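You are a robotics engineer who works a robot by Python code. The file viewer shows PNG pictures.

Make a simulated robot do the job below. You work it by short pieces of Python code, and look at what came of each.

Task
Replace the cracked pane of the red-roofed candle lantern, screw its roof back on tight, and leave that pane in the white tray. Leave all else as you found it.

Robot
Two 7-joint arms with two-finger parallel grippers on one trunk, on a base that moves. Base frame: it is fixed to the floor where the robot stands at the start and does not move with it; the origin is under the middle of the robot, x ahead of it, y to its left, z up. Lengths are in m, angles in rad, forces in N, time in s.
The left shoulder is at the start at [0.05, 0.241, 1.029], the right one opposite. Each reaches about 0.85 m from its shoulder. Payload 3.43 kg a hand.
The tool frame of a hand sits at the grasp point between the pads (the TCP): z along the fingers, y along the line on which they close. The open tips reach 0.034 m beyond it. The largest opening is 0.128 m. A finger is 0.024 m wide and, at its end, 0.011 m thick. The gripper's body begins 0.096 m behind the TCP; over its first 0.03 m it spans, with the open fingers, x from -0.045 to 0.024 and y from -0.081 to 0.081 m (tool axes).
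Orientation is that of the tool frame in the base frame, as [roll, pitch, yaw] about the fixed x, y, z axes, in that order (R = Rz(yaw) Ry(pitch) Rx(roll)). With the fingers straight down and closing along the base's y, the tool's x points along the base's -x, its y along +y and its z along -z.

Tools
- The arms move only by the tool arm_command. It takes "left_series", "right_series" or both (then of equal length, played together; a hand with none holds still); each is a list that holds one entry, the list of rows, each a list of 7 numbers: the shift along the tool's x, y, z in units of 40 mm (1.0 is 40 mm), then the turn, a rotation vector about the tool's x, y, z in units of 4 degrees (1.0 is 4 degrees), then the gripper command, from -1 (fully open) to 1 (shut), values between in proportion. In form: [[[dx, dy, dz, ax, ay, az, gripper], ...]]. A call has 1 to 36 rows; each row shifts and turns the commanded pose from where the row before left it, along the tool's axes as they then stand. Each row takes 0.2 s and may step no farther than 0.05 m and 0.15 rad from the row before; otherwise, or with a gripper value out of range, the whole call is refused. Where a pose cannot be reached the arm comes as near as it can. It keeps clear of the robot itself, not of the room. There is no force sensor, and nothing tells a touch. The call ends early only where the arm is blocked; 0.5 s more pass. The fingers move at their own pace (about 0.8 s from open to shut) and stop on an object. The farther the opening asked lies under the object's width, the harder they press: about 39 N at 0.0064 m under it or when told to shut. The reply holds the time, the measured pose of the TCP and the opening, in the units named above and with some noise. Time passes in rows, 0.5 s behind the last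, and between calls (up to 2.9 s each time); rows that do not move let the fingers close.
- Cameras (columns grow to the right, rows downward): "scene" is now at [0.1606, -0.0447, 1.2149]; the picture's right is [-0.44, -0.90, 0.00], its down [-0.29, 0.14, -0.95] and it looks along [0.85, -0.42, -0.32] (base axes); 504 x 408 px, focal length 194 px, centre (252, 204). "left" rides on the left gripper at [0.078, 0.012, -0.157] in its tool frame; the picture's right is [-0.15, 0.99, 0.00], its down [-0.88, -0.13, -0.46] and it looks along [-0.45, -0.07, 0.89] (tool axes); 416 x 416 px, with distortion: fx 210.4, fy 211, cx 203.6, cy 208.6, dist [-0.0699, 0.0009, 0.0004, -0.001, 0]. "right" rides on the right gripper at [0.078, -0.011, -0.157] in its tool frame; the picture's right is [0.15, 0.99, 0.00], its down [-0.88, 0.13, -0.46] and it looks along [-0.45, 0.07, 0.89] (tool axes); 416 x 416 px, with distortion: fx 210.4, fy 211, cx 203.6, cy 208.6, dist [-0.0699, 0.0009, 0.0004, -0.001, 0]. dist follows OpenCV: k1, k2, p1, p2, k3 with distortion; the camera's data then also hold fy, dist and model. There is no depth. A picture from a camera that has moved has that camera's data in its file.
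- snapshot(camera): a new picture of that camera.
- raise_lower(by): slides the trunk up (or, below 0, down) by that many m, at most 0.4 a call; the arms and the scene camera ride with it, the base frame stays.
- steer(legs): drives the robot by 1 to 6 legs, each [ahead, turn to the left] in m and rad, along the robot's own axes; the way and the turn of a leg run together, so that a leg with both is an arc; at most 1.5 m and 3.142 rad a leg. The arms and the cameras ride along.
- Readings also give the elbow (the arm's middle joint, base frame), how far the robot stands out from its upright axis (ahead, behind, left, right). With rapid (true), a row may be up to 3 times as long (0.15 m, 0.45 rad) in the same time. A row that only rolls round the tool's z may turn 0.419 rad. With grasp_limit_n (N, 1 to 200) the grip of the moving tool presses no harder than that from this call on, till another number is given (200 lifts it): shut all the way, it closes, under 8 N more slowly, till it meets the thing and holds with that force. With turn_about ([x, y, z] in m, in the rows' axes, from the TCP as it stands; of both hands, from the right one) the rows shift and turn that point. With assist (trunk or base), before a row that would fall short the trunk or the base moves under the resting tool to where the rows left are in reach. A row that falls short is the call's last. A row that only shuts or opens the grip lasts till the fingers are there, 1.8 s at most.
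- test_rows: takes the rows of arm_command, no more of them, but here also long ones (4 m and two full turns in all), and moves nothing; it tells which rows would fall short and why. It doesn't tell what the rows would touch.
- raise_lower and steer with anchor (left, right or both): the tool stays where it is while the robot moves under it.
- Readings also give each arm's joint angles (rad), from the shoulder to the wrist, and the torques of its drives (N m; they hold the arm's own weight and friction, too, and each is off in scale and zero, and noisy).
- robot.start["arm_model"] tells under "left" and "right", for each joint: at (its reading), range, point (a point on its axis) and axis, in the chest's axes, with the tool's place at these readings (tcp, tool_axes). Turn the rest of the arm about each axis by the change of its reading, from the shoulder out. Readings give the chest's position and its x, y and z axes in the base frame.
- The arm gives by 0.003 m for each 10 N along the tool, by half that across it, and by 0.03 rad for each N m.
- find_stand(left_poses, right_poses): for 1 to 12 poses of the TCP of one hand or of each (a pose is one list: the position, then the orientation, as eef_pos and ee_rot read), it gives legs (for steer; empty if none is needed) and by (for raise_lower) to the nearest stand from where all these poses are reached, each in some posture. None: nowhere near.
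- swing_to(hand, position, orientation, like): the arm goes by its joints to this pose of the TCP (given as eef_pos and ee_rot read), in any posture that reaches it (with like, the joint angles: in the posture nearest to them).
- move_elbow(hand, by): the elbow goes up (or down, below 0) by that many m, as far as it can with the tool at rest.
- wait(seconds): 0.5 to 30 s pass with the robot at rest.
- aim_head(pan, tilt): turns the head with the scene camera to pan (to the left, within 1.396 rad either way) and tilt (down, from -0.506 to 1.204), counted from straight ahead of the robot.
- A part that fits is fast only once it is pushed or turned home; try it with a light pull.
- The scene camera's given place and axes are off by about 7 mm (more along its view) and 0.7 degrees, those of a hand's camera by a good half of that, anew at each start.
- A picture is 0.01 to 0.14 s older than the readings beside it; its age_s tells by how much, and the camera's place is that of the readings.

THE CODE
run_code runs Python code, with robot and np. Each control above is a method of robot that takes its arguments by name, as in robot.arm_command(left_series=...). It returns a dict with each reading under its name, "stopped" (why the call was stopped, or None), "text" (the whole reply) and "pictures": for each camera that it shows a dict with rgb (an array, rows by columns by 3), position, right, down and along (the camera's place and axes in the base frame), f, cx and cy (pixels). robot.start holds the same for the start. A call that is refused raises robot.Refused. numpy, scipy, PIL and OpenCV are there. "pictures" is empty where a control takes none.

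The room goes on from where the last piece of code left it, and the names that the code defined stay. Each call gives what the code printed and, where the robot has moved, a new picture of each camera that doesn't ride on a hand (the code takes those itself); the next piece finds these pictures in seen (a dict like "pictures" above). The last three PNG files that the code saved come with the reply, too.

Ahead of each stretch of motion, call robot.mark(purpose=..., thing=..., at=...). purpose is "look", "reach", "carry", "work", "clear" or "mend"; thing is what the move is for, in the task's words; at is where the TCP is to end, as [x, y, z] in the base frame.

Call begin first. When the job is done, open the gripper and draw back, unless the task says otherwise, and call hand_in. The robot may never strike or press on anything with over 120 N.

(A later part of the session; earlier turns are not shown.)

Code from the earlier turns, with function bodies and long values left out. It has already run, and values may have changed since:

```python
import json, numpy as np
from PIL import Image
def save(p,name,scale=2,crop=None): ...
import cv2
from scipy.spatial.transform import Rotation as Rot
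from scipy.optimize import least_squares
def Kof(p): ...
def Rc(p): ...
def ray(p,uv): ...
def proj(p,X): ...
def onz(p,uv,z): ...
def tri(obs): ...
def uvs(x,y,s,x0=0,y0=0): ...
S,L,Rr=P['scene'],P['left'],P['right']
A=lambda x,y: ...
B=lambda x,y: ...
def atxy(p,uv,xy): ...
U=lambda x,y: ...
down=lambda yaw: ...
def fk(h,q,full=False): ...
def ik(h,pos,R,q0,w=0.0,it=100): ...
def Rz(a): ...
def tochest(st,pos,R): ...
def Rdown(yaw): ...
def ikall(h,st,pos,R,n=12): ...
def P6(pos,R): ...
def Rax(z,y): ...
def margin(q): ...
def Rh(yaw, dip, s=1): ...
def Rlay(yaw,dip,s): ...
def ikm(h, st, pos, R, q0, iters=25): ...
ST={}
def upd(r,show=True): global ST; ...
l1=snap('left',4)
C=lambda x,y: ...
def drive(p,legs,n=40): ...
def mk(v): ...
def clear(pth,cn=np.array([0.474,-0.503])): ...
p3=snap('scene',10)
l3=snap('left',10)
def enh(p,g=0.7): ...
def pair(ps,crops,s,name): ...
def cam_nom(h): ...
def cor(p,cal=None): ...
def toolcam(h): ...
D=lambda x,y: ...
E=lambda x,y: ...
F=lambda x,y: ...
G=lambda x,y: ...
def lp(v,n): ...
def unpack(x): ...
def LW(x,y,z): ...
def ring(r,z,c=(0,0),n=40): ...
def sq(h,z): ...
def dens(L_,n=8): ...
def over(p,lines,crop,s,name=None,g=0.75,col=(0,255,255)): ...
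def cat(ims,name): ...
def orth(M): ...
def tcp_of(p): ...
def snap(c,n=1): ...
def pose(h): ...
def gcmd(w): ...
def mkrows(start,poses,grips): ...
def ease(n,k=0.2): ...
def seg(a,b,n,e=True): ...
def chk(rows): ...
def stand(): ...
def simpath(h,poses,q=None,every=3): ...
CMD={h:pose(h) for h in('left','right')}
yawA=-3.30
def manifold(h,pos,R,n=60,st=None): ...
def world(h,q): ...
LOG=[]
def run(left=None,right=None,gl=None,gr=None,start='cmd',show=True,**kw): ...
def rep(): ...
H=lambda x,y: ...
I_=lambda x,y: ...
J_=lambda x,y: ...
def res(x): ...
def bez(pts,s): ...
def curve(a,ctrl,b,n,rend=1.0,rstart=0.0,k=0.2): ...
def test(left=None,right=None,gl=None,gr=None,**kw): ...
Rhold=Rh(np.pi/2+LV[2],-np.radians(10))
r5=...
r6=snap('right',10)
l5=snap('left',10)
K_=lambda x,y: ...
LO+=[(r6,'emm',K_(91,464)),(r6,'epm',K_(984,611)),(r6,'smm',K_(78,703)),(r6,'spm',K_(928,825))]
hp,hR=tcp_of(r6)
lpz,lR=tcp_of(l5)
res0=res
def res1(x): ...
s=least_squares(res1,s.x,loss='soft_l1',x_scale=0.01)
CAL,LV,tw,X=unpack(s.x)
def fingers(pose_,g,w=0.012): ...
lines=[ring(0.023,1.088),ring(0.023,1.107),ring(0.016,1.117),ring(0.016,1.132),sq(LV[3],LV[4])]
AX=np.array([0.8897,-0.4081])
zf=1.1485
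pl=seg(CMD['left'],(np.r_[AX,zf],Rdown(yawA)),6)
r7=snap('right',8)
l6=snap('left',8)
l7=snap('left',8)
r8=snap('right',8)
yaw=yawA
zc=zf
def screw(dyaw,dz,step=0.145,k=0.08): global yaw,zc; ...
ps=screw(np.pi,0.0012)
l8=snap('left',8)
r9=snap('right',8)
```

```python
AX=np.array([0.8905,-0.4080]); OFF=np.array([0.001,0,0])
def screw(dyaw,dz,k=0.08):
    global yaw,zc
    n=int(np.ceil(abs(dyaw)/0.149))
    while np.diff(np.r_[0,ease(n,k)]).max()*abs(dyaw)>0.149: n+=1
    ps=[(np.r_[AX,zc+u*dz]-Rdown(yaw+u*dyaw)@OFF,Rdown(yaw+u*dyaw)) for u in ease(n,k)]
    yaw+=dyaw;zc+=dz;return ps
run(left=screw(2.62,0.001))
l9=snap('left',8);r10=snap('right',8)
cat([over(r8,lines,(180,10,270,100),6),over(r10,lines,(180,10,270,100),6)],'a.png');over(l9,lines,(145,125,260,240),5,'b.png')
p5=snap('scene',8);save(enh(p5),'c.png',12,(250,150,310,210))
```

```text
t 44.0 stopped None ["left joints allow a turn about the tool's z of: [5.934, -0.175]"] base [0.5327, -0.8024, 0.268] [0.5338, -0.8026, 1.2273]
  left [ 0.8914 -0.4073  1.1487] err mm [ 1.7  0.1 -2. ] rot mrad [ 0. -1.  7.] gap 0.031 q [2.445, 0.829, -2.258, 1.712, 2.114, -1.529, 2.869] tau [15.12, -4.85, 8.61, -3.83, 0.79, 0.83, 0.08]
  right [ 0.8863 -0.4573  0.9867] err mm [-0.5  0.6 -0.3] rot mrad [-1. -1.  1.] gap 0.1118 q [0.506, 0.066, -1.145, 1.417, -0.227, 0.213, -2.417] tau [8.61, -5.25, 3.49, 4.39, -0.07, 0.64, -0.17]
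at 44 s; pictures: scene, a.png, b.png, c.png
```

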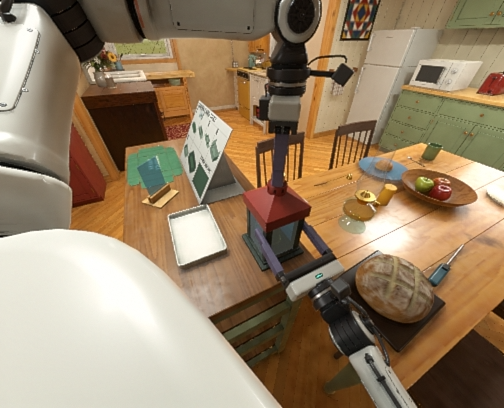

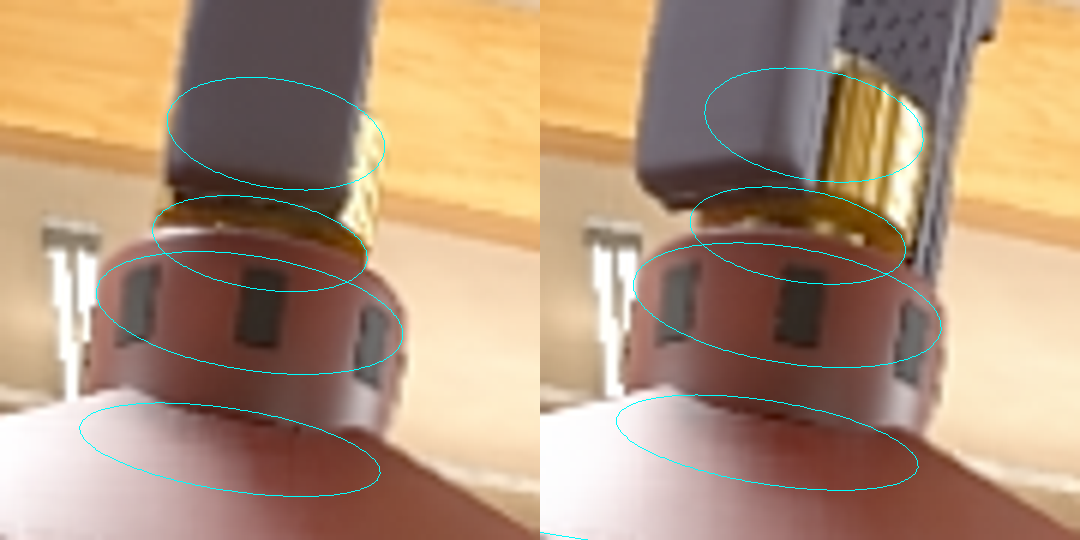

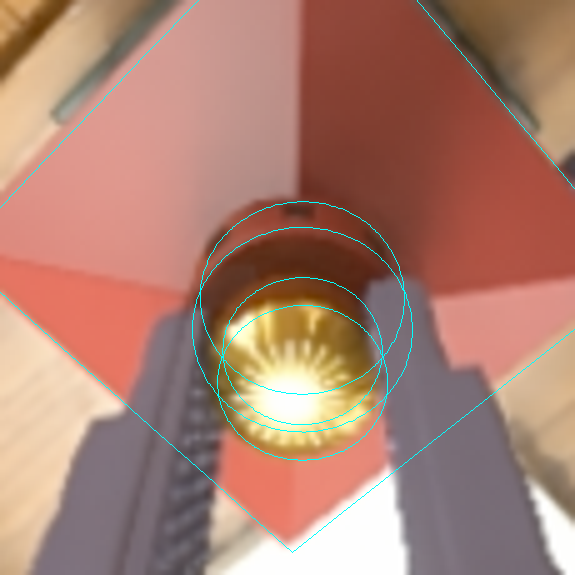

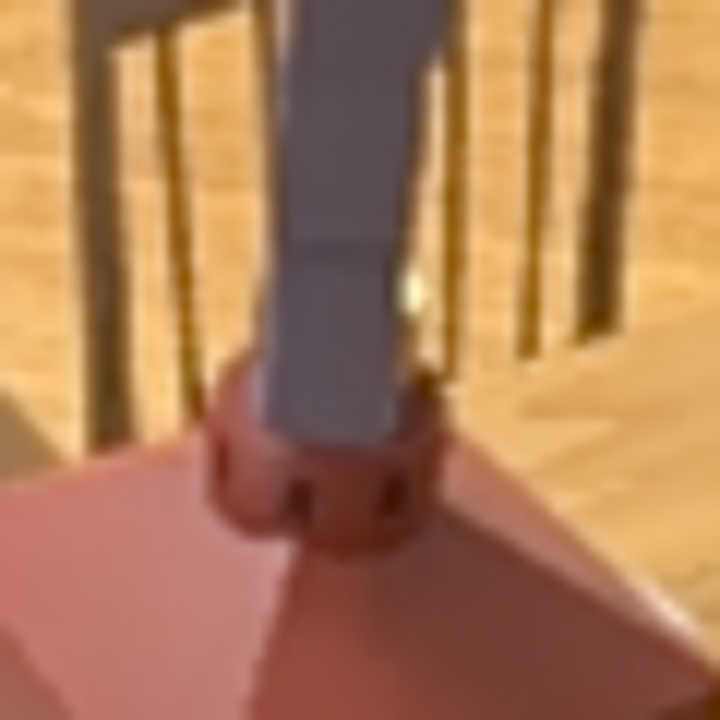

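```python
r10=snap('right',16)
def crop(p,c,s,g=0.7):
    im=Image.fromarray(np.clip(enh(p,g)['rgb'],0,255).astype(np.uint8)).crop(c);return im.resize((im.width*s,im.height*s),Image.BICUBIC)
def stack(ims,name):
    W=max(i.width for i in ims);H=sum(i.height for i in ims);o=Image.new('RGB',(W,H));y=0
    for i in ims:o.paste(i,(0,y));y+=i.height
    o.save(name)
stack([crop(p,(200,35,250,60),16) for p in(r6,r9,r10)],'a.png')
for p in (r6,r9,r10): print(p['rgb'][38:56,234:238].mean(1).astype(int).T)
```

```text
[[157 162 163 166 167 170 183 172 152 110  76  77  74  83 105 100 100  99]
 [113 120 122 125 126 131 148 141 121  72  38  38  33  36  52  43  43  43]
 [ 44  53  57  61  61  66  87  91  79  32   0   2   2  12  34  30  32  32]]
[[57 52 45 43 43 43 43 41 43 60 68 67 70 83 94 89 90 91]
 [44 37 29 25 25 26 26 23 21 30 34 30 31 39 45 39 39 41]
 [44 35 24 19 17 17 16 10  5  6  6  3  5 19 31 29 31 32]]
[[175 178 181 184 185 179 136 110  93  85  86  85  83  97  99  95  96  96]
 [136 138 142 145 146 140  96  70  51  42  42  40  38  48  48  42  43  44]
 [ 64  62  68  76  81  78  39  20   7   0   2   2   4  21  29  29  32  33]]
at 44 s; pictures: a.png
```

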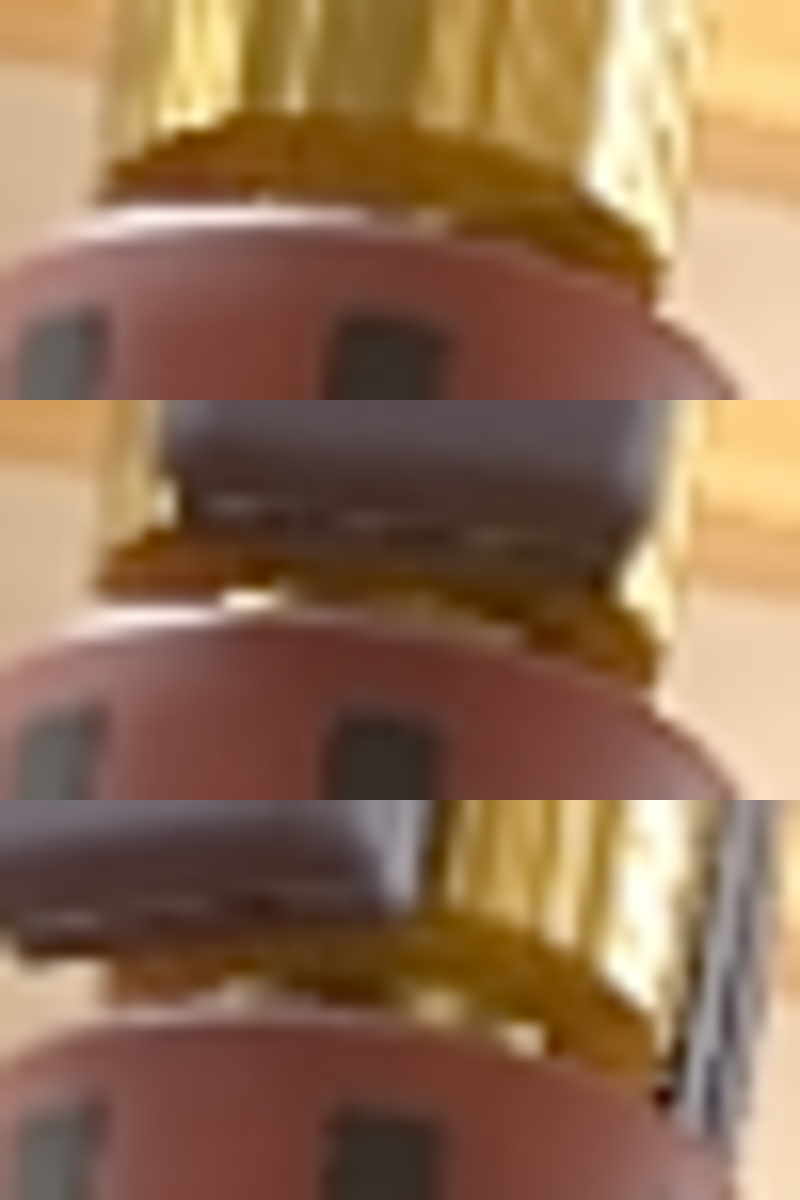

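```python
def shift(pa,pb,c):
    a=cv2.GaussianBlur(pa['rgb'].mean(2).astype(np.float32),(0,0),0.7);b=cv2.GaussianBlur(pb['rgb'].mean(2).astype(np.float32),(0,0),0.7)
    m=np.zeros(a.shape,np.uint8);m[c[1]:c[3],c[0]:c[2]]=1
    T=a[c[1]:c[3],c[0]:c[2]];W=np.array([[1,0,c[0]],[0,1,c[1]]],np.float32)
    try: cc,W=cv2.findTransformECC(T,b,W,cv2.MOTION_TRANSLATION,(3,100,1e-6),None,1)
    except Exception as e: return None
    return (W[:,2]-np.array(c[:2])).round(2),round(cc,3)
for n,c in dict(window=(214,51,236,62),skirtL=(122,132,165,152),skirtR=(255,152,300,172),candle=(178,190,222,215),ring=(168,240,222,268),bg=(20,30,100,100),finger=(60,190,125,240)).items():
    print(n,shift(r6,r8,c),shift(r6,r9,c),shift(r6,r10,c))
```

```text
window (array([-0.46, -0.05]), 0.925) (array([-0.4 , -0.45]), 0.945) (array([-0.43,  0.07]), 0.951)
skirtL (array([-0.17, -0.02]), 0.999) (array([0.02, 0.05]), 0.997) (array([-0.01, -0.03]), 0.997)
skirtR (array([ 0.03, -0.07]), 0.989) (array([ 0.2 , -0.08]), 0.985) (array([ 0.06, -0.1 ]), 0.983)
candle (array([-0.  , -0.08]), 0.995) (array([ 0.09, -0.04]), 0.996) (array([-0.01, -0.21]), 0.995)
ring (array([-0.08, -0.09]), 0.995) (array([-0.03,  0.03]), 0.995) (array([-0.02,  0.07]), 0.989)
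bg (array([-0.21,  0.  ]), 0.989) (array([0.48, 0.24]), 0.981) (array([0.23, 0.02]), 0.987)
finger (array([-0.02, -0.  ]), 0.999) (array([0.02, 0.01]), 1.0) (array([ 0.08, -0.06]), 0.999)
at 44 s; pictures: none, as the robot has not moved
```

```python
def roll(dyaw,step=0.41,k=0.12):
    global yaw
    n=int(np.ceil(abs(dyaw)/step))
    while np.diff(np.r_[0,ease(n,k)]).max()*abs(dyaw)>step: n+=1
    p=CMD['left'][0]
    ps=[Rdown(yaw+u*dyaw) for u in ease(n,k)]; yaw+=dyaw; return ps
AX=np.array([0.8908,-0.4077]);OFF=np.zeros(3);zc=1.1497
go=gcmd(0.043)
pc=np.r_[AX,zc]
ps=[CMD['left'],(pc,CMD['left'][1])]+[(pc,R) for R in roll(-5.76)]
print(len(ps))
run(left=ps,gl=go)
l10=snap('left',8);r11=snap('right',8)
cat([over(r11,lines,(180,10,270,100),6),over(l10,lines,(145,125,260,240),5)],'a.png')
```

```text
18
t 48.2 stopped None ["left joints allow a turn about the tool's z of: [0.175, -5.934]"] base [0.5327, -0.8024, 0.268] [0.5347, -0.8026, 1.2266]
  left [ 0.8916 -0.4071  1.1513] err mm [0.8 0.6 1.6] rot mrad [-4. -2. -0.] gap 0.0429 q [2.023, 0.935, -1.665, 1.698, 1.878, -1.801, -2.78] tau [12.06, -3.07, 5.86, -1.93, 0.11, 0.02, 0.04]
  right [ 0.8862 -0.4576  0.9857] err mm [-0.5  0.4 -1.3] rot mrad [ 1.  2. -2.] gap 0.1118 q [0.506, 0.063, -1.145, 1.415, -0.227, 0.211, -2.419] tau [9.1, -5.44, 3.54, 5.8, 0.06, 0.71, -0.04]
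at 48 s; pictures: scene, a.png
```

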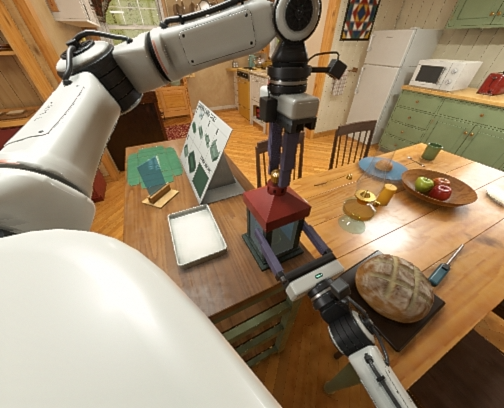

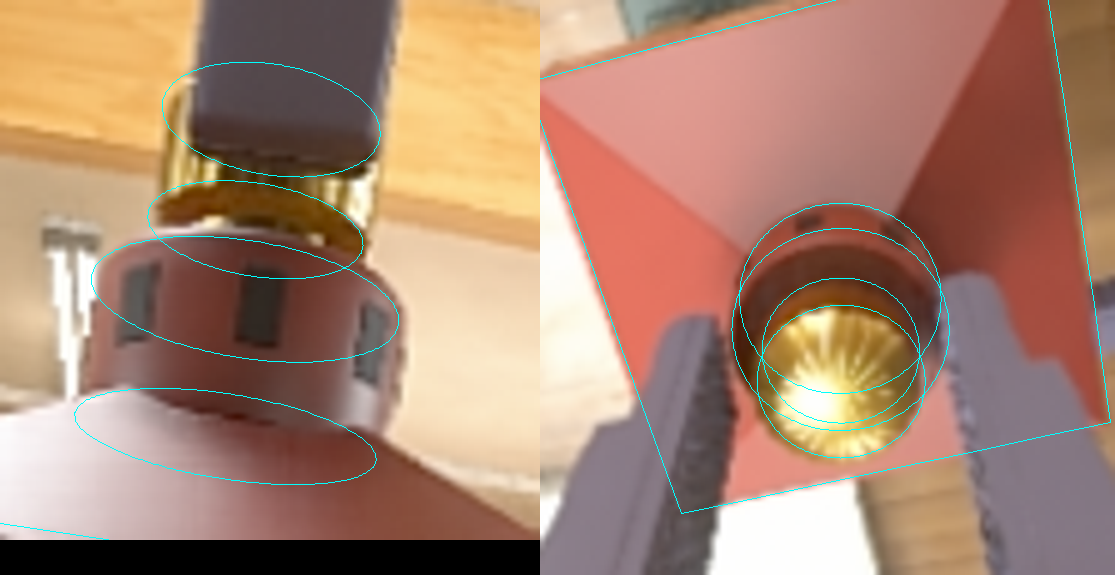

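```python
regs=dict(window=(214,51,236,62),skirtL=(122,132,165,152),skirtR=(255,152,300,172),candle=(178,190,222,215),bg=(20,30,100,100),bg2=(310,100,380,170),tray=(0,195,50,240),stand=(78,165,108,190))
for n,c in regs.items(): print(n,shift(r6,r10,c),shift(r6,r11,c))
for p in (r5,r6,r7,r8,r9,r10,r11): print(tcp_of(p)[0],Rot.from_matrix(tcp_of(p)[1]@Rhold.T).as_rotvec()*1e3,p['position'],p['age_s'])
print(ST['text'])
for h,p,R,e,er in LOG: print(h,((e-p)*1e3).round(1),end='; ')
r11b=snap('right',8);print(r11b['position'],shift(r11,r11b,regs['skirtL']))
```

```text
window (array([-0.43,  0.07]), 0.951) (array([-0.39, -0.21]), 0.962)
skirtL (array([-0.01, -0.03]), 0.997) (array([-0.13,  0.01]), 0.999)
skirtR (array([ 0.06, -0.1 ]), 0.983) (array([-0.16,  0.01]), 0.989)
candle (array([-0.01, -0.21]), 0.995) (array([-0.04, -0.11]), 0.996)
bg (array([0.23, 0.02]), 0.987) (array([-0.18,  0.02]), 0.989)
bg2 (array([ 0.43, -0.34]), 0.99) (array([-0.02, -0.28]), 0.991)
tray (array([0.2 , 0.01]), 1.0) (array([0.15, 0.01]), 1.0)
stand (array([-0.08, -0.04]), 0.989) (array([-0.02, -0.03]), 0.999)
[ 0.8856 -0.4578  0.9872] [ 0.7135  0.4558 -2.2134] [ 0.8625 -0.6248  1.0366] 0.032
[ 0.8852 -0.4578  0.9874] [ 0.6231  0.1835 -1.7658] [ 0.8622 -0.6248  1.0369] 0.049
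[ 0.8853 -0.4578  0.9874] [ 0.5251  0.6344 -1.4951] [ 0.8624 -0.6248  1.0369] 0.05
[ 0.8853 -0.4578  0.9874] [ 0.2713  0.8491 -2.2085] [ 0.8623 -0.6248  1.0369] 0.018
[ 0.8861 -0.4572  0.9868] [-0.5968 -0.9417  2.3409] [ 0.8637 -0.6242  1.0364] 0.021
[ 0.8863 -0.4573  0.9867] [-1.4502 -0.7979  1.0031] [ 0.8637 -0.6243  1.0365] 0.04
[ 0.8862 -0.4576  0.9857] [ 0.6078  1.5356 -2.3367] [ 0.8632 -0.6246  1.0352] 0.026
time_s: 48.2
left_eef_pos: [0.8907, -0.4084, 1.1529]
left_ee_rot: [3.137, -0.003, -0.157]
left_finger_gap: 0.0429
left_joint angles: [2.023, 0.935, -1.665, 1.698, 1.878, -1.801, -2.78]
left_joint torques: [12.06, -3.07, 5.86, -1.93, 0.11, 0.02, 0.04]
left_elbow: [0.6284, -0.2788, 1.3116]
right_eef_pos: [0.8863, -0.4576, 0.9866]
right_ee_rot: [-0.002, -1.398, -1.64]
right_finger_gap: 0.1118
right_joint angles: [0.506, 0.063, -1.145, 1.415, -0.227, 0.211, -2.419]
right_joint torques: [9.1, -5.44, 3.54, 5.8, 0.06, 0.71, -0.04]
right_elbow: [0.7994, -0.9782, 0.96]
left joints allow a turn about the tool's z of: [0.175, -5.934]
trunk travel left (down, up): [-0.399, 0.002]
robot x, y, heading: [0.5327, -0.8024, 0.268]
stands out: [0.539, 0.28, 0.543, 0.308]
chest position: [0.5347, -0.8026, 1.2266]
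chest axes: [[0.9639, 0.2662, -0.0001], [-0.2662, 0.9639, 0.0001], [0.0002, -0.0001, 1.0]]
head pan, tilt: [0.78, 0.723]
left [-1.3 -0.6  0.8]; right [ 0.2 -0.6  0.3]; left [-1.4 -0.6  0.8]; right [-0.6  0.2 -1. ]; left [-1.4 -0.6  0.8]; right [ 0.9  0.3 -0.8]; left [-1.4 -0.5  0.8]; right [ 1.   0.4 -0.8]; left [0.  0.6 2.1]; right [ 1.   0.3 -0.8]; left [-0.   0.6  2.1]; right [ 1.   0.3 -0.8]; left [0.  0.5 1.1]; right [ 0.1 -0.2 -0.2]; left [-1.6  0.9  1.1]; right [ 0.1 -0.3 -0.1]; left [-0.9 -1.3  1.6]; right [0.1 0.  0.9]; [ 0.8632 -0.6246  1.0352] (array([0., 0.]), 1.0)
at 48 s; pictures: none, as the robot has not moved
```

```python
AX=np.array([0.8896,-0.4082]); zc=1.1487
def stroke(dyaw,dz,step=0.28,k=0.12):
    # pure roll rows, with a small shift-and-roll row now and then to follow the thread
    global yaw,zc
    n=int(np.ceil(abs(dyaw)/step)); m=3
    w=np.diff(np.r_[0,ease(n+m,k)]); idx=[int((n+m)*f) for f in(0.25,0.55,0.85)]
    w[idx]=0; w=w/w.sum()*(abs(dyaw)-m*0.145); w[idx]=0.145
    ps=[]
    for i,d in enumerate(w):
        yaw+=np.sign(dyaw)*d
        if i in idx: zc+=dz/m
        ps.append((np.r_[AX,zc],Rdown(yaw)))
    return ps
p_=(np.r_[AX,zc],Rdown(yaw))
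st_=stroke(5.76,0.0015)
zc+=0.002
ps=[p_,p_]+st_+[(np.r_[AX,zc],Rdown(yaw))]
print(chk(mkrows(CMD['left'],ps,[1]*len(ps))))
run(left=ps,gl=[go]+[1.0]*(len(ps)-1))
l11=snap('left',8);r12=snap('right',12)
cat([crop(p,(190,10,265,75),8) for p in(r10,r12)],'a.png')
for n in('skirtL','tray'): print(n,shift(r6,r12,regs[n]))
```

```text
(27, np.float64(0.002), np.float64(0.28))
t 54.3 stopped None ["left joints allow a turn about the tool's z of: [5.934, -0.175]"] base [0.5327, -0.8024, 0.268] [0.5349, -0.8021, 1.2267]
  left [ 0.8906 -0.4082  1.1525] err mm [1.  0.  0.3] rot mrad [-0. -2.  8.] gap 0.0303 q [2.438, 0.831, -2.243, 1.707, 2.112, -1.539, 2.873] tau [13.39, -5.1, 7.36, -3.55, 0.8, -0.39, 0.05]
  right [ 0.8861 -0.4578  0.9857] err mm [-0.6  0.2 -1.3] rot mrad [ 1.  2. -2.] gap 0.1118 q [0.504, 0.065, -1.145, 1.419, -0.227, 0.211, -2.419] tau [10.61, -4.76, 2.84, 4.82, 0.24, 0.45, 0.22]
skirtL (array([-0.08,  0.03]), 0.999)
tray (array([0.2 , 0.09]), 0.999)
at 54 s; pictures: scene, a.png
```

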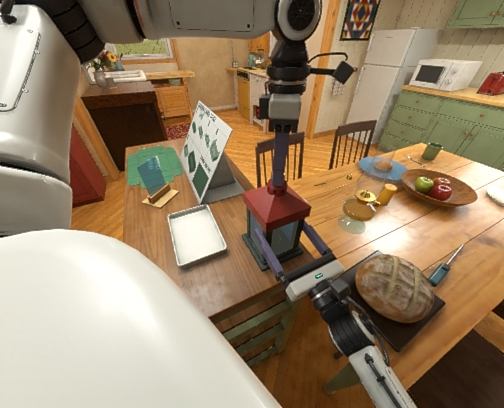

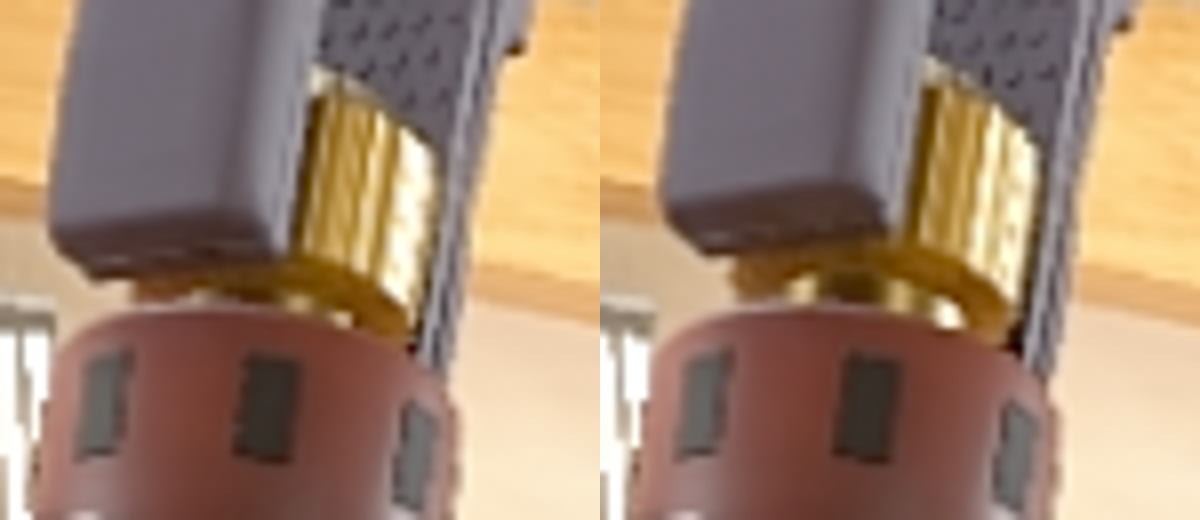

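```python
zc+=0.003
run(left=[(np.r_[AX,zc],Rdown(yaw))])
r13=snap('right',12)
cat([crop(p,(190,10,265,75),8) for p in(r12,r13)],'a.png')
regs['head']=(228,18,246,48);regs['lfing']=(192,20,222,43)
for n in('skirtL','tray','head','lfing','candle'): print(n,shift(r12,r13,regs[n]),shift(r10,r12,regs[n]))
```

```text
t 54.7 stopped None ["left joints allow a turn about the tool's z of: [5.934, -0.175]"] base [0.5327, -0.8024, 0.268] [0.5352, -0.8021, 1.2266]
  left [ 0.8906 -0.4082  1.1524] err mm [ 1.   0.  -2.8] rot mrad [-0. -1.  8.] gap 0.0303 q [2.438, 0.831, -2.241, 1.707, 2.112, -1.541, 2.873] tau [15.21, -4.56, 7.83, -3.56, 0.67, -0.6, 0.07]
  right [ 0.8862 -0.4578  0.9858] err mm [-0.6  0.2 -1.2] rot mrad [ 1.  2. -2.] gap 0.1118 q [0.504, 0.065, -1.145, 1.419, -0.227, 0.211, -2.419] tau [9.14, -4.92, 3.86, 5.05, 0.06, 0.29, -0.09]
skirtL (array([0.05, 0.01]), 1.0) (array([-0.07,  0.04]), 0.998)
tray (array([0.01, 0.02]), 1.0) (array([-0.01,  0.04]), 1.0)
head (array([0.02, 0.01]), 1.0) (array([ 0.58, -1.13]), 0.882)
lfing (array([0.01, 0.06]), 1.0) (array([ 1.59, -2.7 ]), 0.984)
candle (array([-0.01,  0.06]), 0.997) (array([0.02, 0.06]), 0.996)
at 55 s; pictures: scene, a.png
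```

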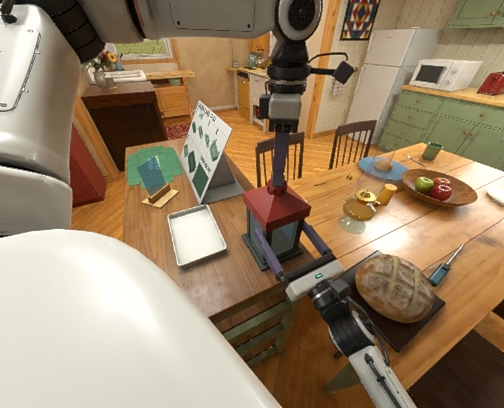

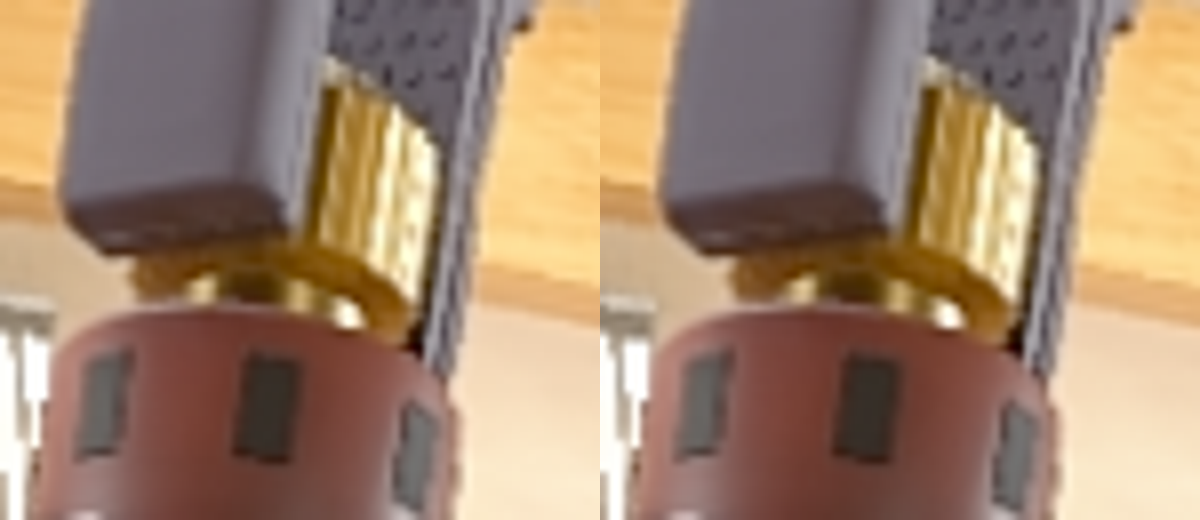

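```python
def rewind(dyaw,z):
    global zc
    zc=z;pc=np.r_[AX,zc]
    ps=[CMD['left'],(pc,CMD['left'][1])]+[(pc,R) for R in roll(dyaw)]
    run(left=ps,gl=go)
def unscrew(pull=0.004):
    global zc
    p_=(np.r_[AX,zc],Rdown(yaw))
    st_=stroke(5.76,0.0015); zc+=pull
    ps=[p_]+st_+[(np.r_[AX,zc],Rdown(yaw))]*2
    run(left=ps,gl=1.0)
AX=np.array([0.8893,-0.4082])
rewind(-5.76,1.1503)
r14=snap('right',8)
unscrew()
r15=snap('right',12)
cat([crop(p,(190,10,265,75),6) for p in(r14,r13,r15)],'a.png')
for n in('skirtL','tray','head','lfing','candle'): print(n,shift(r13,r15,regs[n]))
```

```text
t 59.3 stopped None ["left joints allow a turn about the tool's z of: [0.175, -5.934]"] base [0.5327, -0.8024, 0.268] [0.5346, -0.804, 1.2279]
  left [ 0.8895 -0.4093  1.1519] err mm [ 0.2 -1.1  1.6] rot mrad [ 1. -2.  5.] gap 0.0432 q [2.028, 0.941, -1.665, 1.712, 1.876, -1.803, -2.772] tau [11.83, -2.14, 6.4, -2.09, -0.05, -0.05, -0.01]
  right [ 0.8863 -0.4578  0.9858] err mm [-0.5  0.2 -1.2] rot mrad [ 1.  2. -1.] gap 0.1118 q [0.506, 0.063, -1.145, 1.414, -0.227, 0.215, -2.419] tau [9.42, -5.31, 3.4, 6.19, 0.1, 0.58, -0.03]
t 65.3 stopped None ["left joints allow a turn about the tool's z of: [5.934, -0.175]"] base [0.5327, -0.8024, 0.268] [0.5351, -0.8031, 1.2276]
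  left [ 0.8892 -0.4075  1.1532] err mm [-0.1  0.7 -2.6] rot mrad [3. 1. 5.] gap 0.031 q [2.44, 0.831, -2.238, 1.707, 2.108, -1.548, 2.873] tau [15.0, -4.49, 8.47, -3.6, 0.6, 0.28, -0.03]
  right [ 0.8849 -0.458   0.9873] err mm [-1.9  0.   0.3] rot mrad [ 1.  1. -0.] gap 0.1118 q [0.506, 0.066, -1.145, 1.417, -0.227, 0.213, -2.419] tau [8.9, -5.0, 3.81, 5.14, 0.07, 0.37, -0.08]
skirtL (array([ 0.05, -0.07]), 0.999)
tray (array([ 0.35, -0.11]), 1.0)
head (array([ 0.51, -1.46]), 0.869)
lfing (array([-0.73, -2.04]), 0.985)
candle (array([ 0.  , -0.02]), 0.997)
at 65 s; pictures: scene, a.png
```

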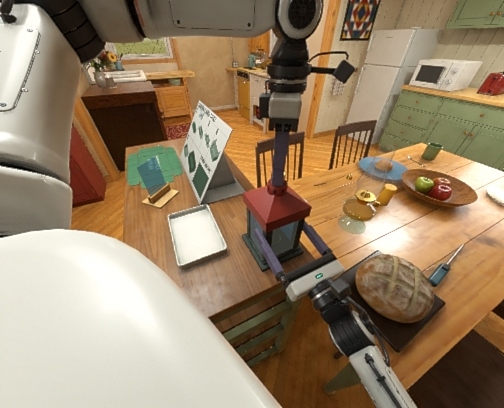

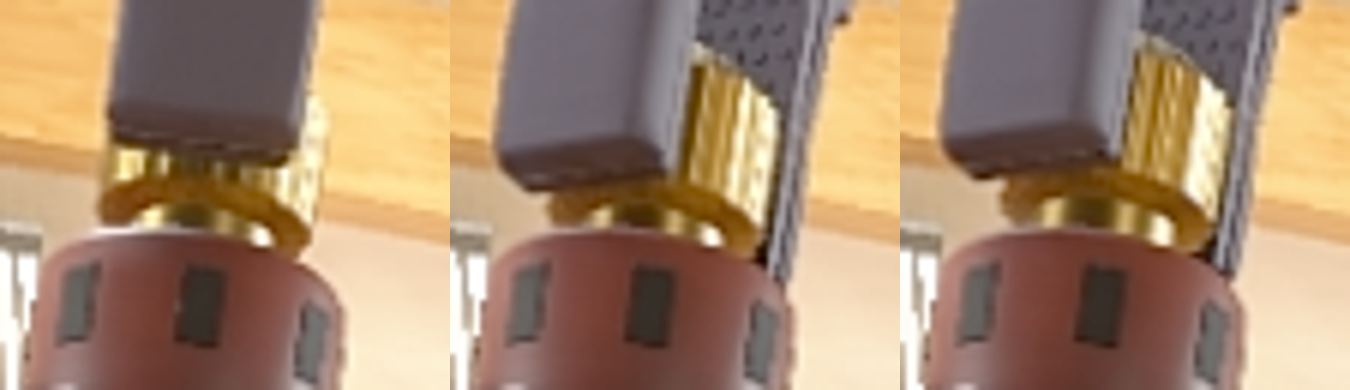

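```python
AX=np.array([0.8895,-0.4080])
rewind(-5.76,1.1505)
r14=snap('right',8)
unscrew()
r16=snap('right',12)
cat([crop(p,(190,10,265,75),6) for p in(r14,r15,r16)],'a.png')
for n in('skirtL','tray','head','lfing','candle'): print(n,shift(r15,r16,regs[n]))
```

```text
t 69.8 stopped None ["left joints allow a turn about the tool's z of: [0.175, -5.934]"] base [0.5327, -0.8024, 0.268] [0.534, -0.8031, 1.2286]
  left [ 0.8894 -0.409   1.1527] err mm [-0.1 -1.   2.2] rot mrad [ 2. -0.  4.] gap 0.0427 q [2.014, 0.939, -1.648, 1.712, 1.871, -1.812, -2.768] tau [12.0, -2.08, 6.19, -0.98, 0.11, 0.11, 0.07]
  right [ 0.885  -0.458   0.9873] err mm [-1.8  0.   0.3] rot mrad [ 1.  1. -0.] gap 0.1118 q [0.504, 0.063, -1.143, 1.41, -0.227, 0.218, -2.419] tau [10.48, -5.67, 2.82, 5.53, 0.16, 1.0, 0.05]
t 75.8 stopped None ["left joints allow a turn about the tool's z of: [5.934, -0.175]"] base [0.5327, -0.8024, 0.268] [0.5336, -0.8034, 1.226]
  left [ 0.8893 -0.4081  1.1538] err mm [-0.2 -0.1 -2.2] rot mrad [2. 2. 9.] gap 0.0308 q [2.443, 0.827, -2.239, 1.702, 2.114, -1.55, 2.875] tau [15.09, -5.17, 8.64, -3.92, 0.7, 0.18, 0.0]
  right [ 0.8848 -0.458   0.9873] err mm [-1.9 -0.   0.3] rot mrad [ 0.  1. -1.] gap 0.1118 q [0.506, 0.066, -1.145, 1.422, -0.227, 0.209, -2.417] tau [9.12, -5.56, 3.88, 4.78, 0.07, 0.67, -0.13]
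skirtL (array([-0.08, -0.02]), 1.0)
tray (array([-0.15, -0.02]), 0.999)
head (array([ 0.71, -1.02]), 0.884)
lfing (array([ 0.14, -0.77]), 0.993)
candle (array([-0.04,  0.06]), 0.997)
at 76 s; pictures: scene, a.png
```

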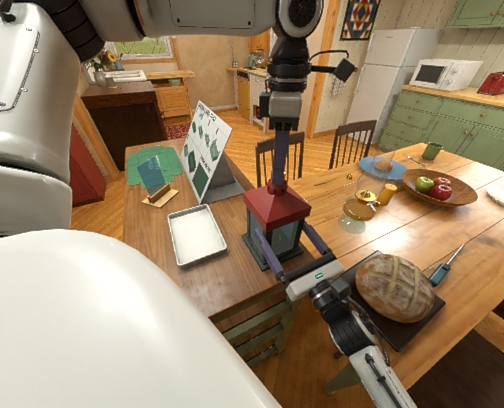

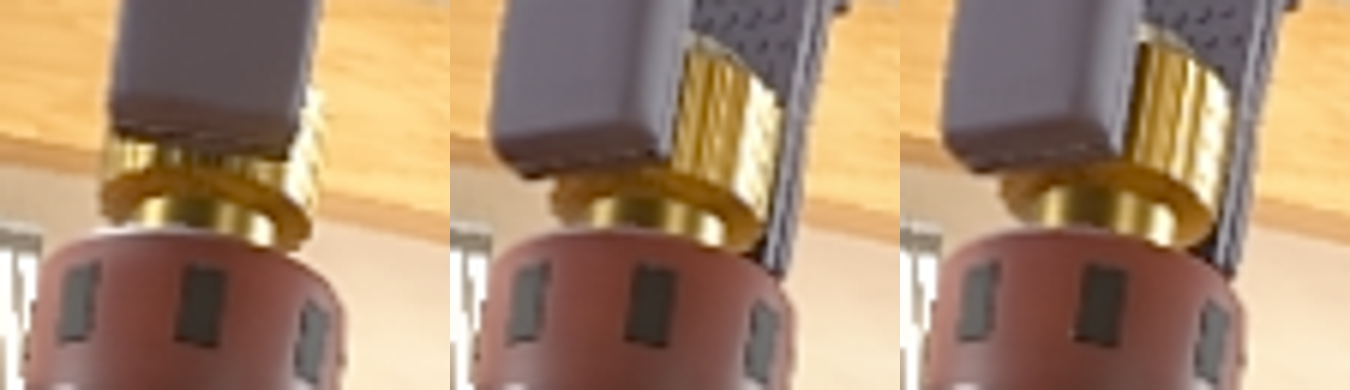

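```python
AX=np.array([0.8895,-0.4078])
rewind(-5.76,1.1515)
r14=snap('right',8)
unscrew()
r17=snap('right',12)
cat([crop(p,(190,10,265,75),6) for p in(r14,r16,r17)],'a.png')
for n in('skirtL','tray','head','lfing','candle'): print(n,shift(r16,r17,regs[n]))
```

```text
t 80.3 stopped None ["left joints allow a turn about the tool's z of: [0.175, -5.934]"] base [0.5327, -0.8024, 0.268] [0.5334, -0.8038, 1.2269]
  left [ 0.8887 -0.4088  1.1529] err mm [-0.8 -1.   1.4] rot mrad [ 3. -2.  3.] gap 0.0428 q [2.019, 0.935, -1.649, 1.705, 1.874, -1.815, -2.77] tau [11.58, -2.34, 6.35, -1.36, 0.08, -0.01, 0.08]
  right [ 0.8849 -0.4579  0.9873] err mm [-1.8  0.1  0.3] rot mrad [ 1.  1. -2.] gap 0.1118 q [0.506, 0.065, -1.143, 1.415, -0.227, 0.213, -2.419] tau [9.34, -5.85, 3.57, 5.87, 0.04, 0.91, -0.1]
t 86.2 stopped None ["left joints allow a turn about the tool's z of: [5.934, -0.175]"] base [0.5327, -0.8024, 0.268] [0.5335, -0.8037, 1.2273]
  left [ 0.8897 -0.4089  1.1592] err mm [ 0.2 -1.1  2.2] rot mrad [-2.  2.  7.] gap 0.0301 q [2.44, 0.829, -2.227, 1.693, 2.117, -1.562, 2.869] tau [12.1, -4.31, 6.36, -3.17, 0.26, -0.01, -0.01]
  right [ 0.8849 -0.4579  0.9874] err mm [-1.9  0.1  0.4] rot mrad [ 1.  1. -2.] gap 0.1118 q [0.504, 0.063, -1.143, 1.415, -0.227, 0.213, -2.421] tau [9.71, -5.66, 3.67, 5.18, 0.12, 0.94, -0.08]
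skirtL (array([-0.12,  0.01]), 0.998)
tray (array([-0.38,  0.14]), 0.992)
head (array([ 1.64, -7.24]), 0.891)
lfing (array([ 1.11, -7.55]), 0.97)
candle (array([0.01, 0.09]), 0.995)
at 86 s; pictures: scene, a.png
```

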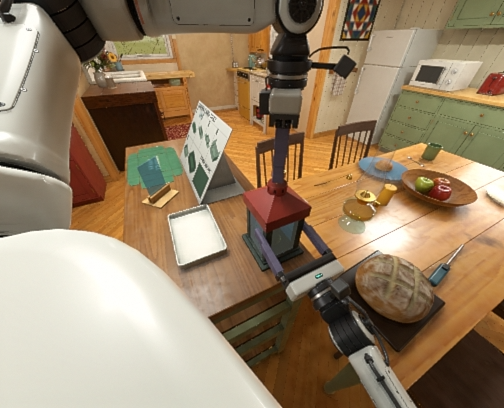

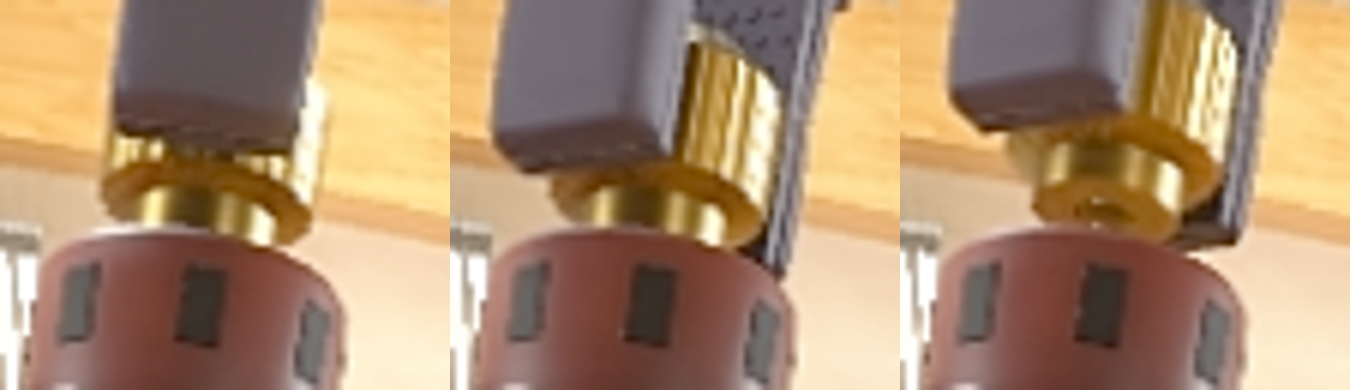

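```python
REF=dict(lfree=snap('left',12),rfree=snap('right',12),cmd=CMD['left'],yaw=yaw)
ZT=0.883
T_=np.array([onz(cor(p3),G(*uv),ZT+0.021) for uv in[(338,560),(660,470),(818,828),(428,972)]]);print('tray rim',T_)
print(tri([(cor(p3),G(660,470)),(cor(l1),U(473,652))]),tri([(cor(p3),G(428,972)),(cor(l3),U(925,113))]),tri([(cor(p3),G(818,828)),(cor(l3),U(870,260))]))
print('board top',tri([(cor(p3),U(582,324)),(cor(S),U(449,403))]), 'foot',onz(cor(p3),U(612,480),ZT))
print('table edge',[onz(cor(p3),U(*uv),ZT).round(3) for uv in[(308,595),(312,500),(796,660),(640,465),(527,795)]])
NP=np.array([0.578,-0.235]); zN=0.921; yN=2.3
top=(CMD['left'][0]+[0,0,0.02],CMD['left'][1])
pl=seg(CMD['left'],top,3,False)[:2]
pl+=curve(pl[-1],[pl[-1][0]+[0,0,0.05],np.r_[NP+[0.08,-0.04],1.2],np.r_[NP,1.08]],(np.r_[NP,zN+0.012],Rdown(yN)),22)
for p,R in pl: print(p.round(3),end=' ')
simpath('left',pl);test(left=pl)
save(enh(REF['lfree']),'a.png',2.5)
```

```text
tray rim [[ 0.6406 -0.1379  0.904 ]
 [ 0.7811 -0.1503  0.904 ]
 [ 0.7608 -0.3698  0.904 ]
 [ 0.6245 -0.3581  0.904 ]]
(array([ 0.7827, -0.15  ,  0.9056]), [array([ 0.3, -0.5]), array([-0.2, -0.6])]) (array([ 0.625 , -0.3601,  0.9045]), [array([0.3, 0.4]), array([ 0.6, -0.1])]) (array([ 0.7644, -0.3608,  0.8894]), [array([0.3, 0.4]), array([ 0.6, -0. ])])
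board top (array([ 0.9108, -0.1324,  1.1444]), [array([-0., -0.]), array([0., 0.])]) foot [ 0.9464 -0.1318  0.883 ]
table edge [array([ 0.497, -0.152,  0.883]), array([0.514, 0.059, 0.883]), array([ 0.965, -0.532,  0.883]), array([ 1.008, -0.118,  0.883]), array([ 0.654, -0.512,  0.883])]
[ 0.89  -0.408  1.164] [ 0.89  -0.408  1.17 ] [ 0.888 -0.407  1.177] [ 0.879 -0.402  1.185] [ 0.863 -0.392  1.191] [ 0.841 -0.38   1.193] [ 0.817 -0.367  1.192] [ 0.794 -0.353  1.189] [ 0.771 -0.341  1.183] [ 0.748 -0.328  1.176] [ 0.726 -0.315  1.167] [ 0.704 -0.303  1.156] [ 0.684 -0.292  1.143] [ 0.664 -0.281  1.128] [ 0.645 -0.271  1.111] [ 0.629 -0.262  1.092] [ 0.614 -0.254  1.071] [ 0.601 -0.247  1.048] [ 0.592 -0.242  1.023] [ 0.585 -0.238  0.998] [ 0.58  -0.236  0.973] [ 0.579 -0.235  0.953] [ 0.578 -0.235  0.94 ] [ 0.578 -0.235  0.933] 0 [ 2.44  0.83 -2.22  1.68  2.12 -1.57  2.86] 0.0 [ 0.61 -0.31  1.39]
3 [ 2.49  0.85 -2.21  1.67  2.14 -1.63  2.84] 0.0 [ 0.59 -0.31  1.39]
6 [ 2.63  1.06 -2.25  1.81  2.08 -1.75  2.79] 0.0 [ 0.54 -0.28  1.36]
9 [ 2.78  1.35 -2.28  1.96  1.97 -1.93  2.72] 0.0 [ 0.48 -0.26  1.3 ]
12 [ 2.97  1.53 -2.49  2.01  1.83 -2.01  2.62] 0.0375 [ 0.46 -0.25  1.25]
15 [ 2.97  1.67 -2.57  1.98  1.65 -2.01  2.47] 0.0889 [ 0.45 -0.26  1.2 ]
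18 [ 1.97  2.12 -1.68  2.15  1.53 -1.88  2.1 ] 0.0 [ 0.32 -0.33  1.17]
21 [ 1.93  2.2  -1.88  2.13  1.39 -1.67  1.99] 0.0 [ 0.3  -0.35  1.16]
23 [ 1.93  2.2  -1.94  2.12  1.35 -1.61  1.98] 0.0 [ 0.3  -0.35  1.16]
left (24, np.float64(0.027), np.float64(0.009))
left hand would fall short: row 12, 13, 14, 15, 16, 17, 18, 19 (row 12: joint 1, 6 at its end (1 is at the shoulder); short by 0.022 m and 0.0 rad; another posture of the arm reaches the last pose; with assist the robot looks for a place from which the rows are in reach)
at 86 s; pictures: scene, a.png
```

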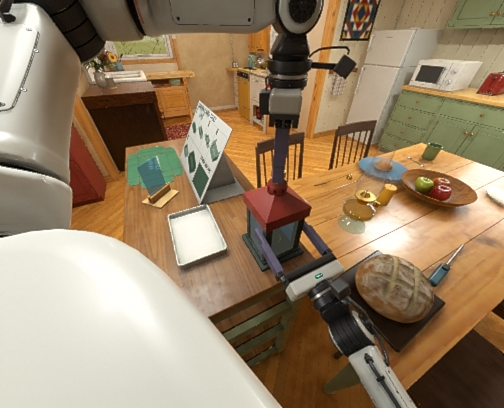

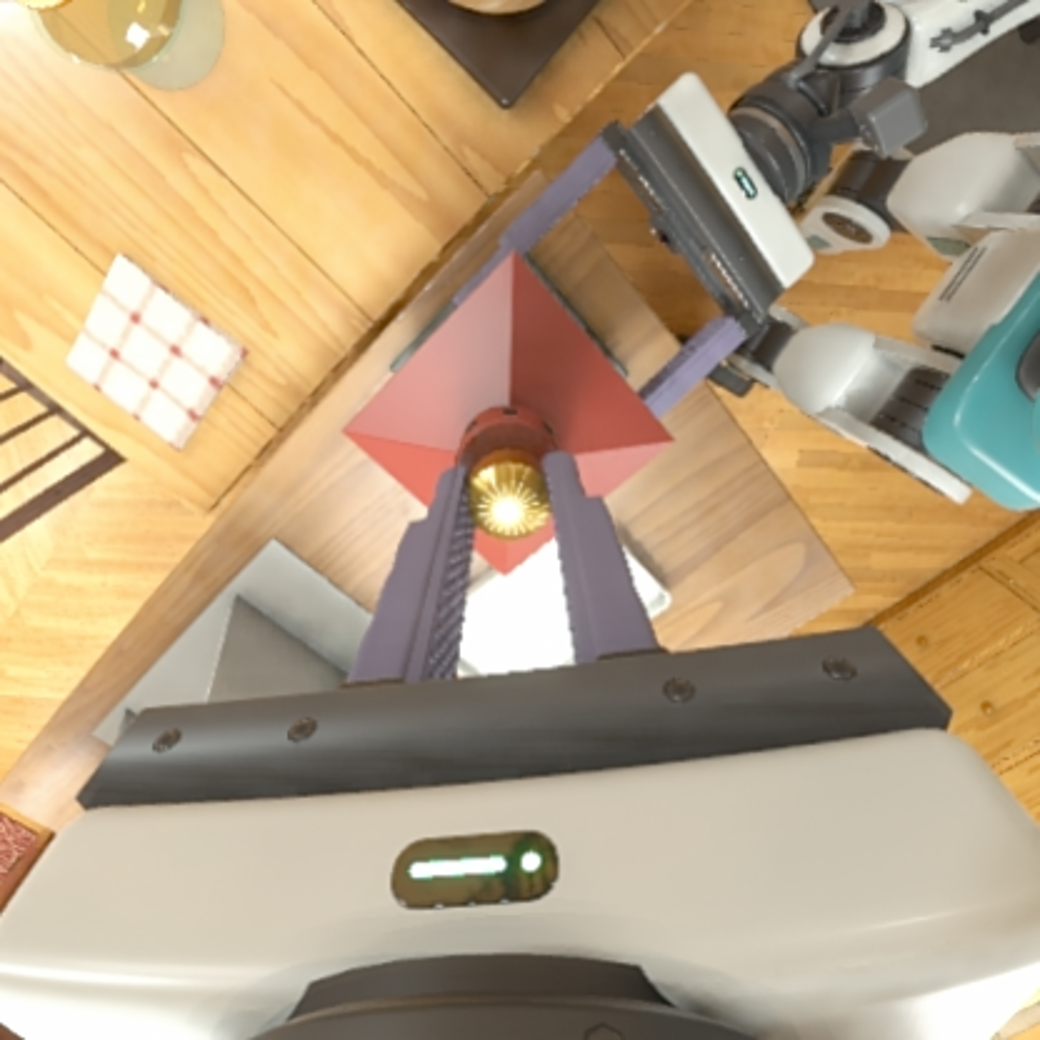

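```python
def lclear(ps,drop=0.04):
    # least height of the load above the roof along the path
    out=[]
    for p,R in ps:
        v=Rz(-LV[2])@(p-np.r_[LV[:2],0]); r=max(abs(v[0]),abs(v[1]))-0.03
        h=1.117 if r<0.005 else (1.11 if r<0.024 else (1.09-(r-0.024)*0.8 if r<0.062 else 0.905))
        out.append(p[2]-drop-h)
    return np.round(out,3)
p_=CMD['left'][0]
for c1,c2,NP in [([0.80,-0.33,1.20],[0.60,-0.22,1.04],np.array([0.578,-0.22])),([0.80,-0.31,1.18],[0.585,-0.21,1.03],np.array([0.578,-0.21]))]:
    pl=seg(CMD['left'],(p_+[0,0,0.008],CMD['left'][1]),2,False)
    pl+=curve(pl[-1],[p_+[0,0,0.03],c1,c2,np.r_[NP,0.99]],(np.r_[NP,zN+0.012],Rdown(yN)),21)
    print(lclear(pl));simpath('left',pl,every=4);test(left=pl)
```

```text
[ 0.004  0.008  0.014  0.017  0.018  0.021  0.049  0.21   0.201  0.19
  0.178  0.165  0.152  0.137  0.122  0.106  0.088  0.07   0.049  0.027
  0.008 -0.005 -0.012]
0 [ 2.44  0.83 -2.23  1.69  2.12 -1.57  2.86] 0.0 [ 0.61 -0.31  1.39]
4 [ 2.52  0.93 -2.24  1.73  2.1  -1.64  2.82] 0.0 [ 0.58 -0.29  1.38]
8 [ 2.68  1.29 -2.32  1.93  1.93 -1.79  2.72] 0.0 [ 0.5  -0.26  1.31]
12 [ 2.48  1.7  -2.04  2.07  1.69 -2.01  2.53] 0.0 [ 0.43 -0.26  1.2 ]
16 [ 2.24  2.01 -1.86  2.11  1.49 -1.98  2.19] 0.0 [ 0.36 -0.3   1.15]
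20 [ 2.16  2.22 -1.97  2.07  1.3  -1.81  1.93] 0.0 [ 0.31 -0.35  1.12]
22 [ 2.16  2.24 -2.03  2.06  1.27 -1.75  1.91] 0.0 [ 0.31 -0.35  1.12]
left (23, np.float64(0.0261), np.float64(0.009))
every row is in reach
[ 0.004  0.008  0.013  0.015  0.014  0.016  0.042  0.205  0.195  0.184
  0.173  0.161  0.148  0.134  0.119  0.104  0.087  0.069  0.049  0.027
  0.008 -0.005 -0.012]
0 [ 2.44  0.83 -2.23  1.69  2.12 -1.57  2.86] 0.0 [ 0.61 -0.31  1.39]
4 [ 2.51  0.93 -2.24  1.73  2.09 -1.63  2.81] 0.0 [ 0.58 -0.29  1.38]
8 [ 2.66  1.29 -2.33  1.92  1.92 -1.77  2.7 ] 0.0 [ 0.5  -0.26  1.31]
12 [ 2.57  1.71 -2.13  2.04  1.67 -2.01  2.5 ] 0.0 [ 0.43 -0.26  1.2 ]
16 [ 2.28  2.01 -1.9   2.07  1.47 -1.99  2.16] 0.0 [ 0.36 -0.3   1.15]
20 [ 2.2   2.22 -1.99  2.03  1.28 -1.83  1.89] 0.0 [ 0.32 -0.34  1.12]
22 [ 2.2   2.24 -2.04  2.02  1.25 -1.77  1.87] 0.0 [ 0.32 -0.35  1.12]
left (23, np.float64(0.0262), np.float64(0.009))
every row is in reach
at 86 s; pictures: scene
```

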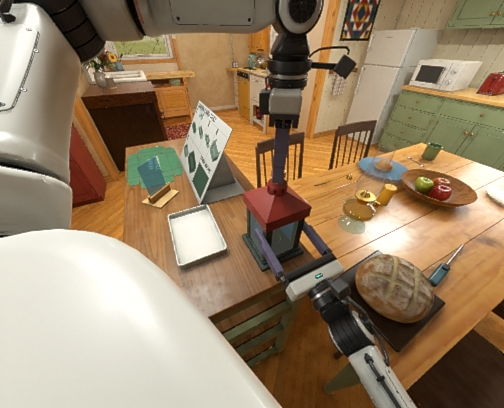

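```python
c1,c2,NP=[0.80,-0.33,1.20],[0.60,-0.22,1.04],np.array([0.578,-0.22])
pl=seg(CMD['left'],(p_+[0,0,0.008],CMD['left'][1]),2,False)
pl+=curve(pl[-1],[p_+[0,0,0.03],c1,c2,np.r_[NP,0.99]],(np.r_[NP,zN+0.006],Rdown(yN)),21)
pl+=seg(pl[-1],(np.r_[NP,0.9195],Rdown(yN)),3,False)
robot.mark(purpose="carry",thing="finial nut, set aside on the table",at=[*NP,0.92])
run(left=pl)
l12=snap('left',10);p6=snap('scene',8);r18=snap('right',10)
save(enh(l12),'a.png',2.5);save(enh(r18),'b.png',2.5)
```

```text
t 91.8 stopped None ["left joints allow a turn about the tool's z of: [4.887, -1.047]"] base [0.5327, -0.8024, 0.268] [0.5336, -0.8036, 1.2257]
  left [ 0.5783 -0.2216  0.9219] err mm [ 0.3 -1.6  2.4] rot mrad [-2. -0.  3.] gap 0.0002 q [1.73, 2.143, -1.883, 2.063, 1.412, -1.456, 1.976] tau [0.53, -1.91, 6.07, 0.28, 0.04, 0.11, 0.01]
  right [ 0.8863 -0.4568  0.9862] err mm [-0.4  1.2 -0.8] rot mrad [-0. -0.  1.] gap 0.1118 q [0.51, 0.065, -1.147, 1.417, -0.227, 0.209, -2.416] tau [9.21, -4.66, 4.24, 5.23, 0.18, 0.69, -0.04]
at 92 s; pictures: scene, a.png, b.png
```

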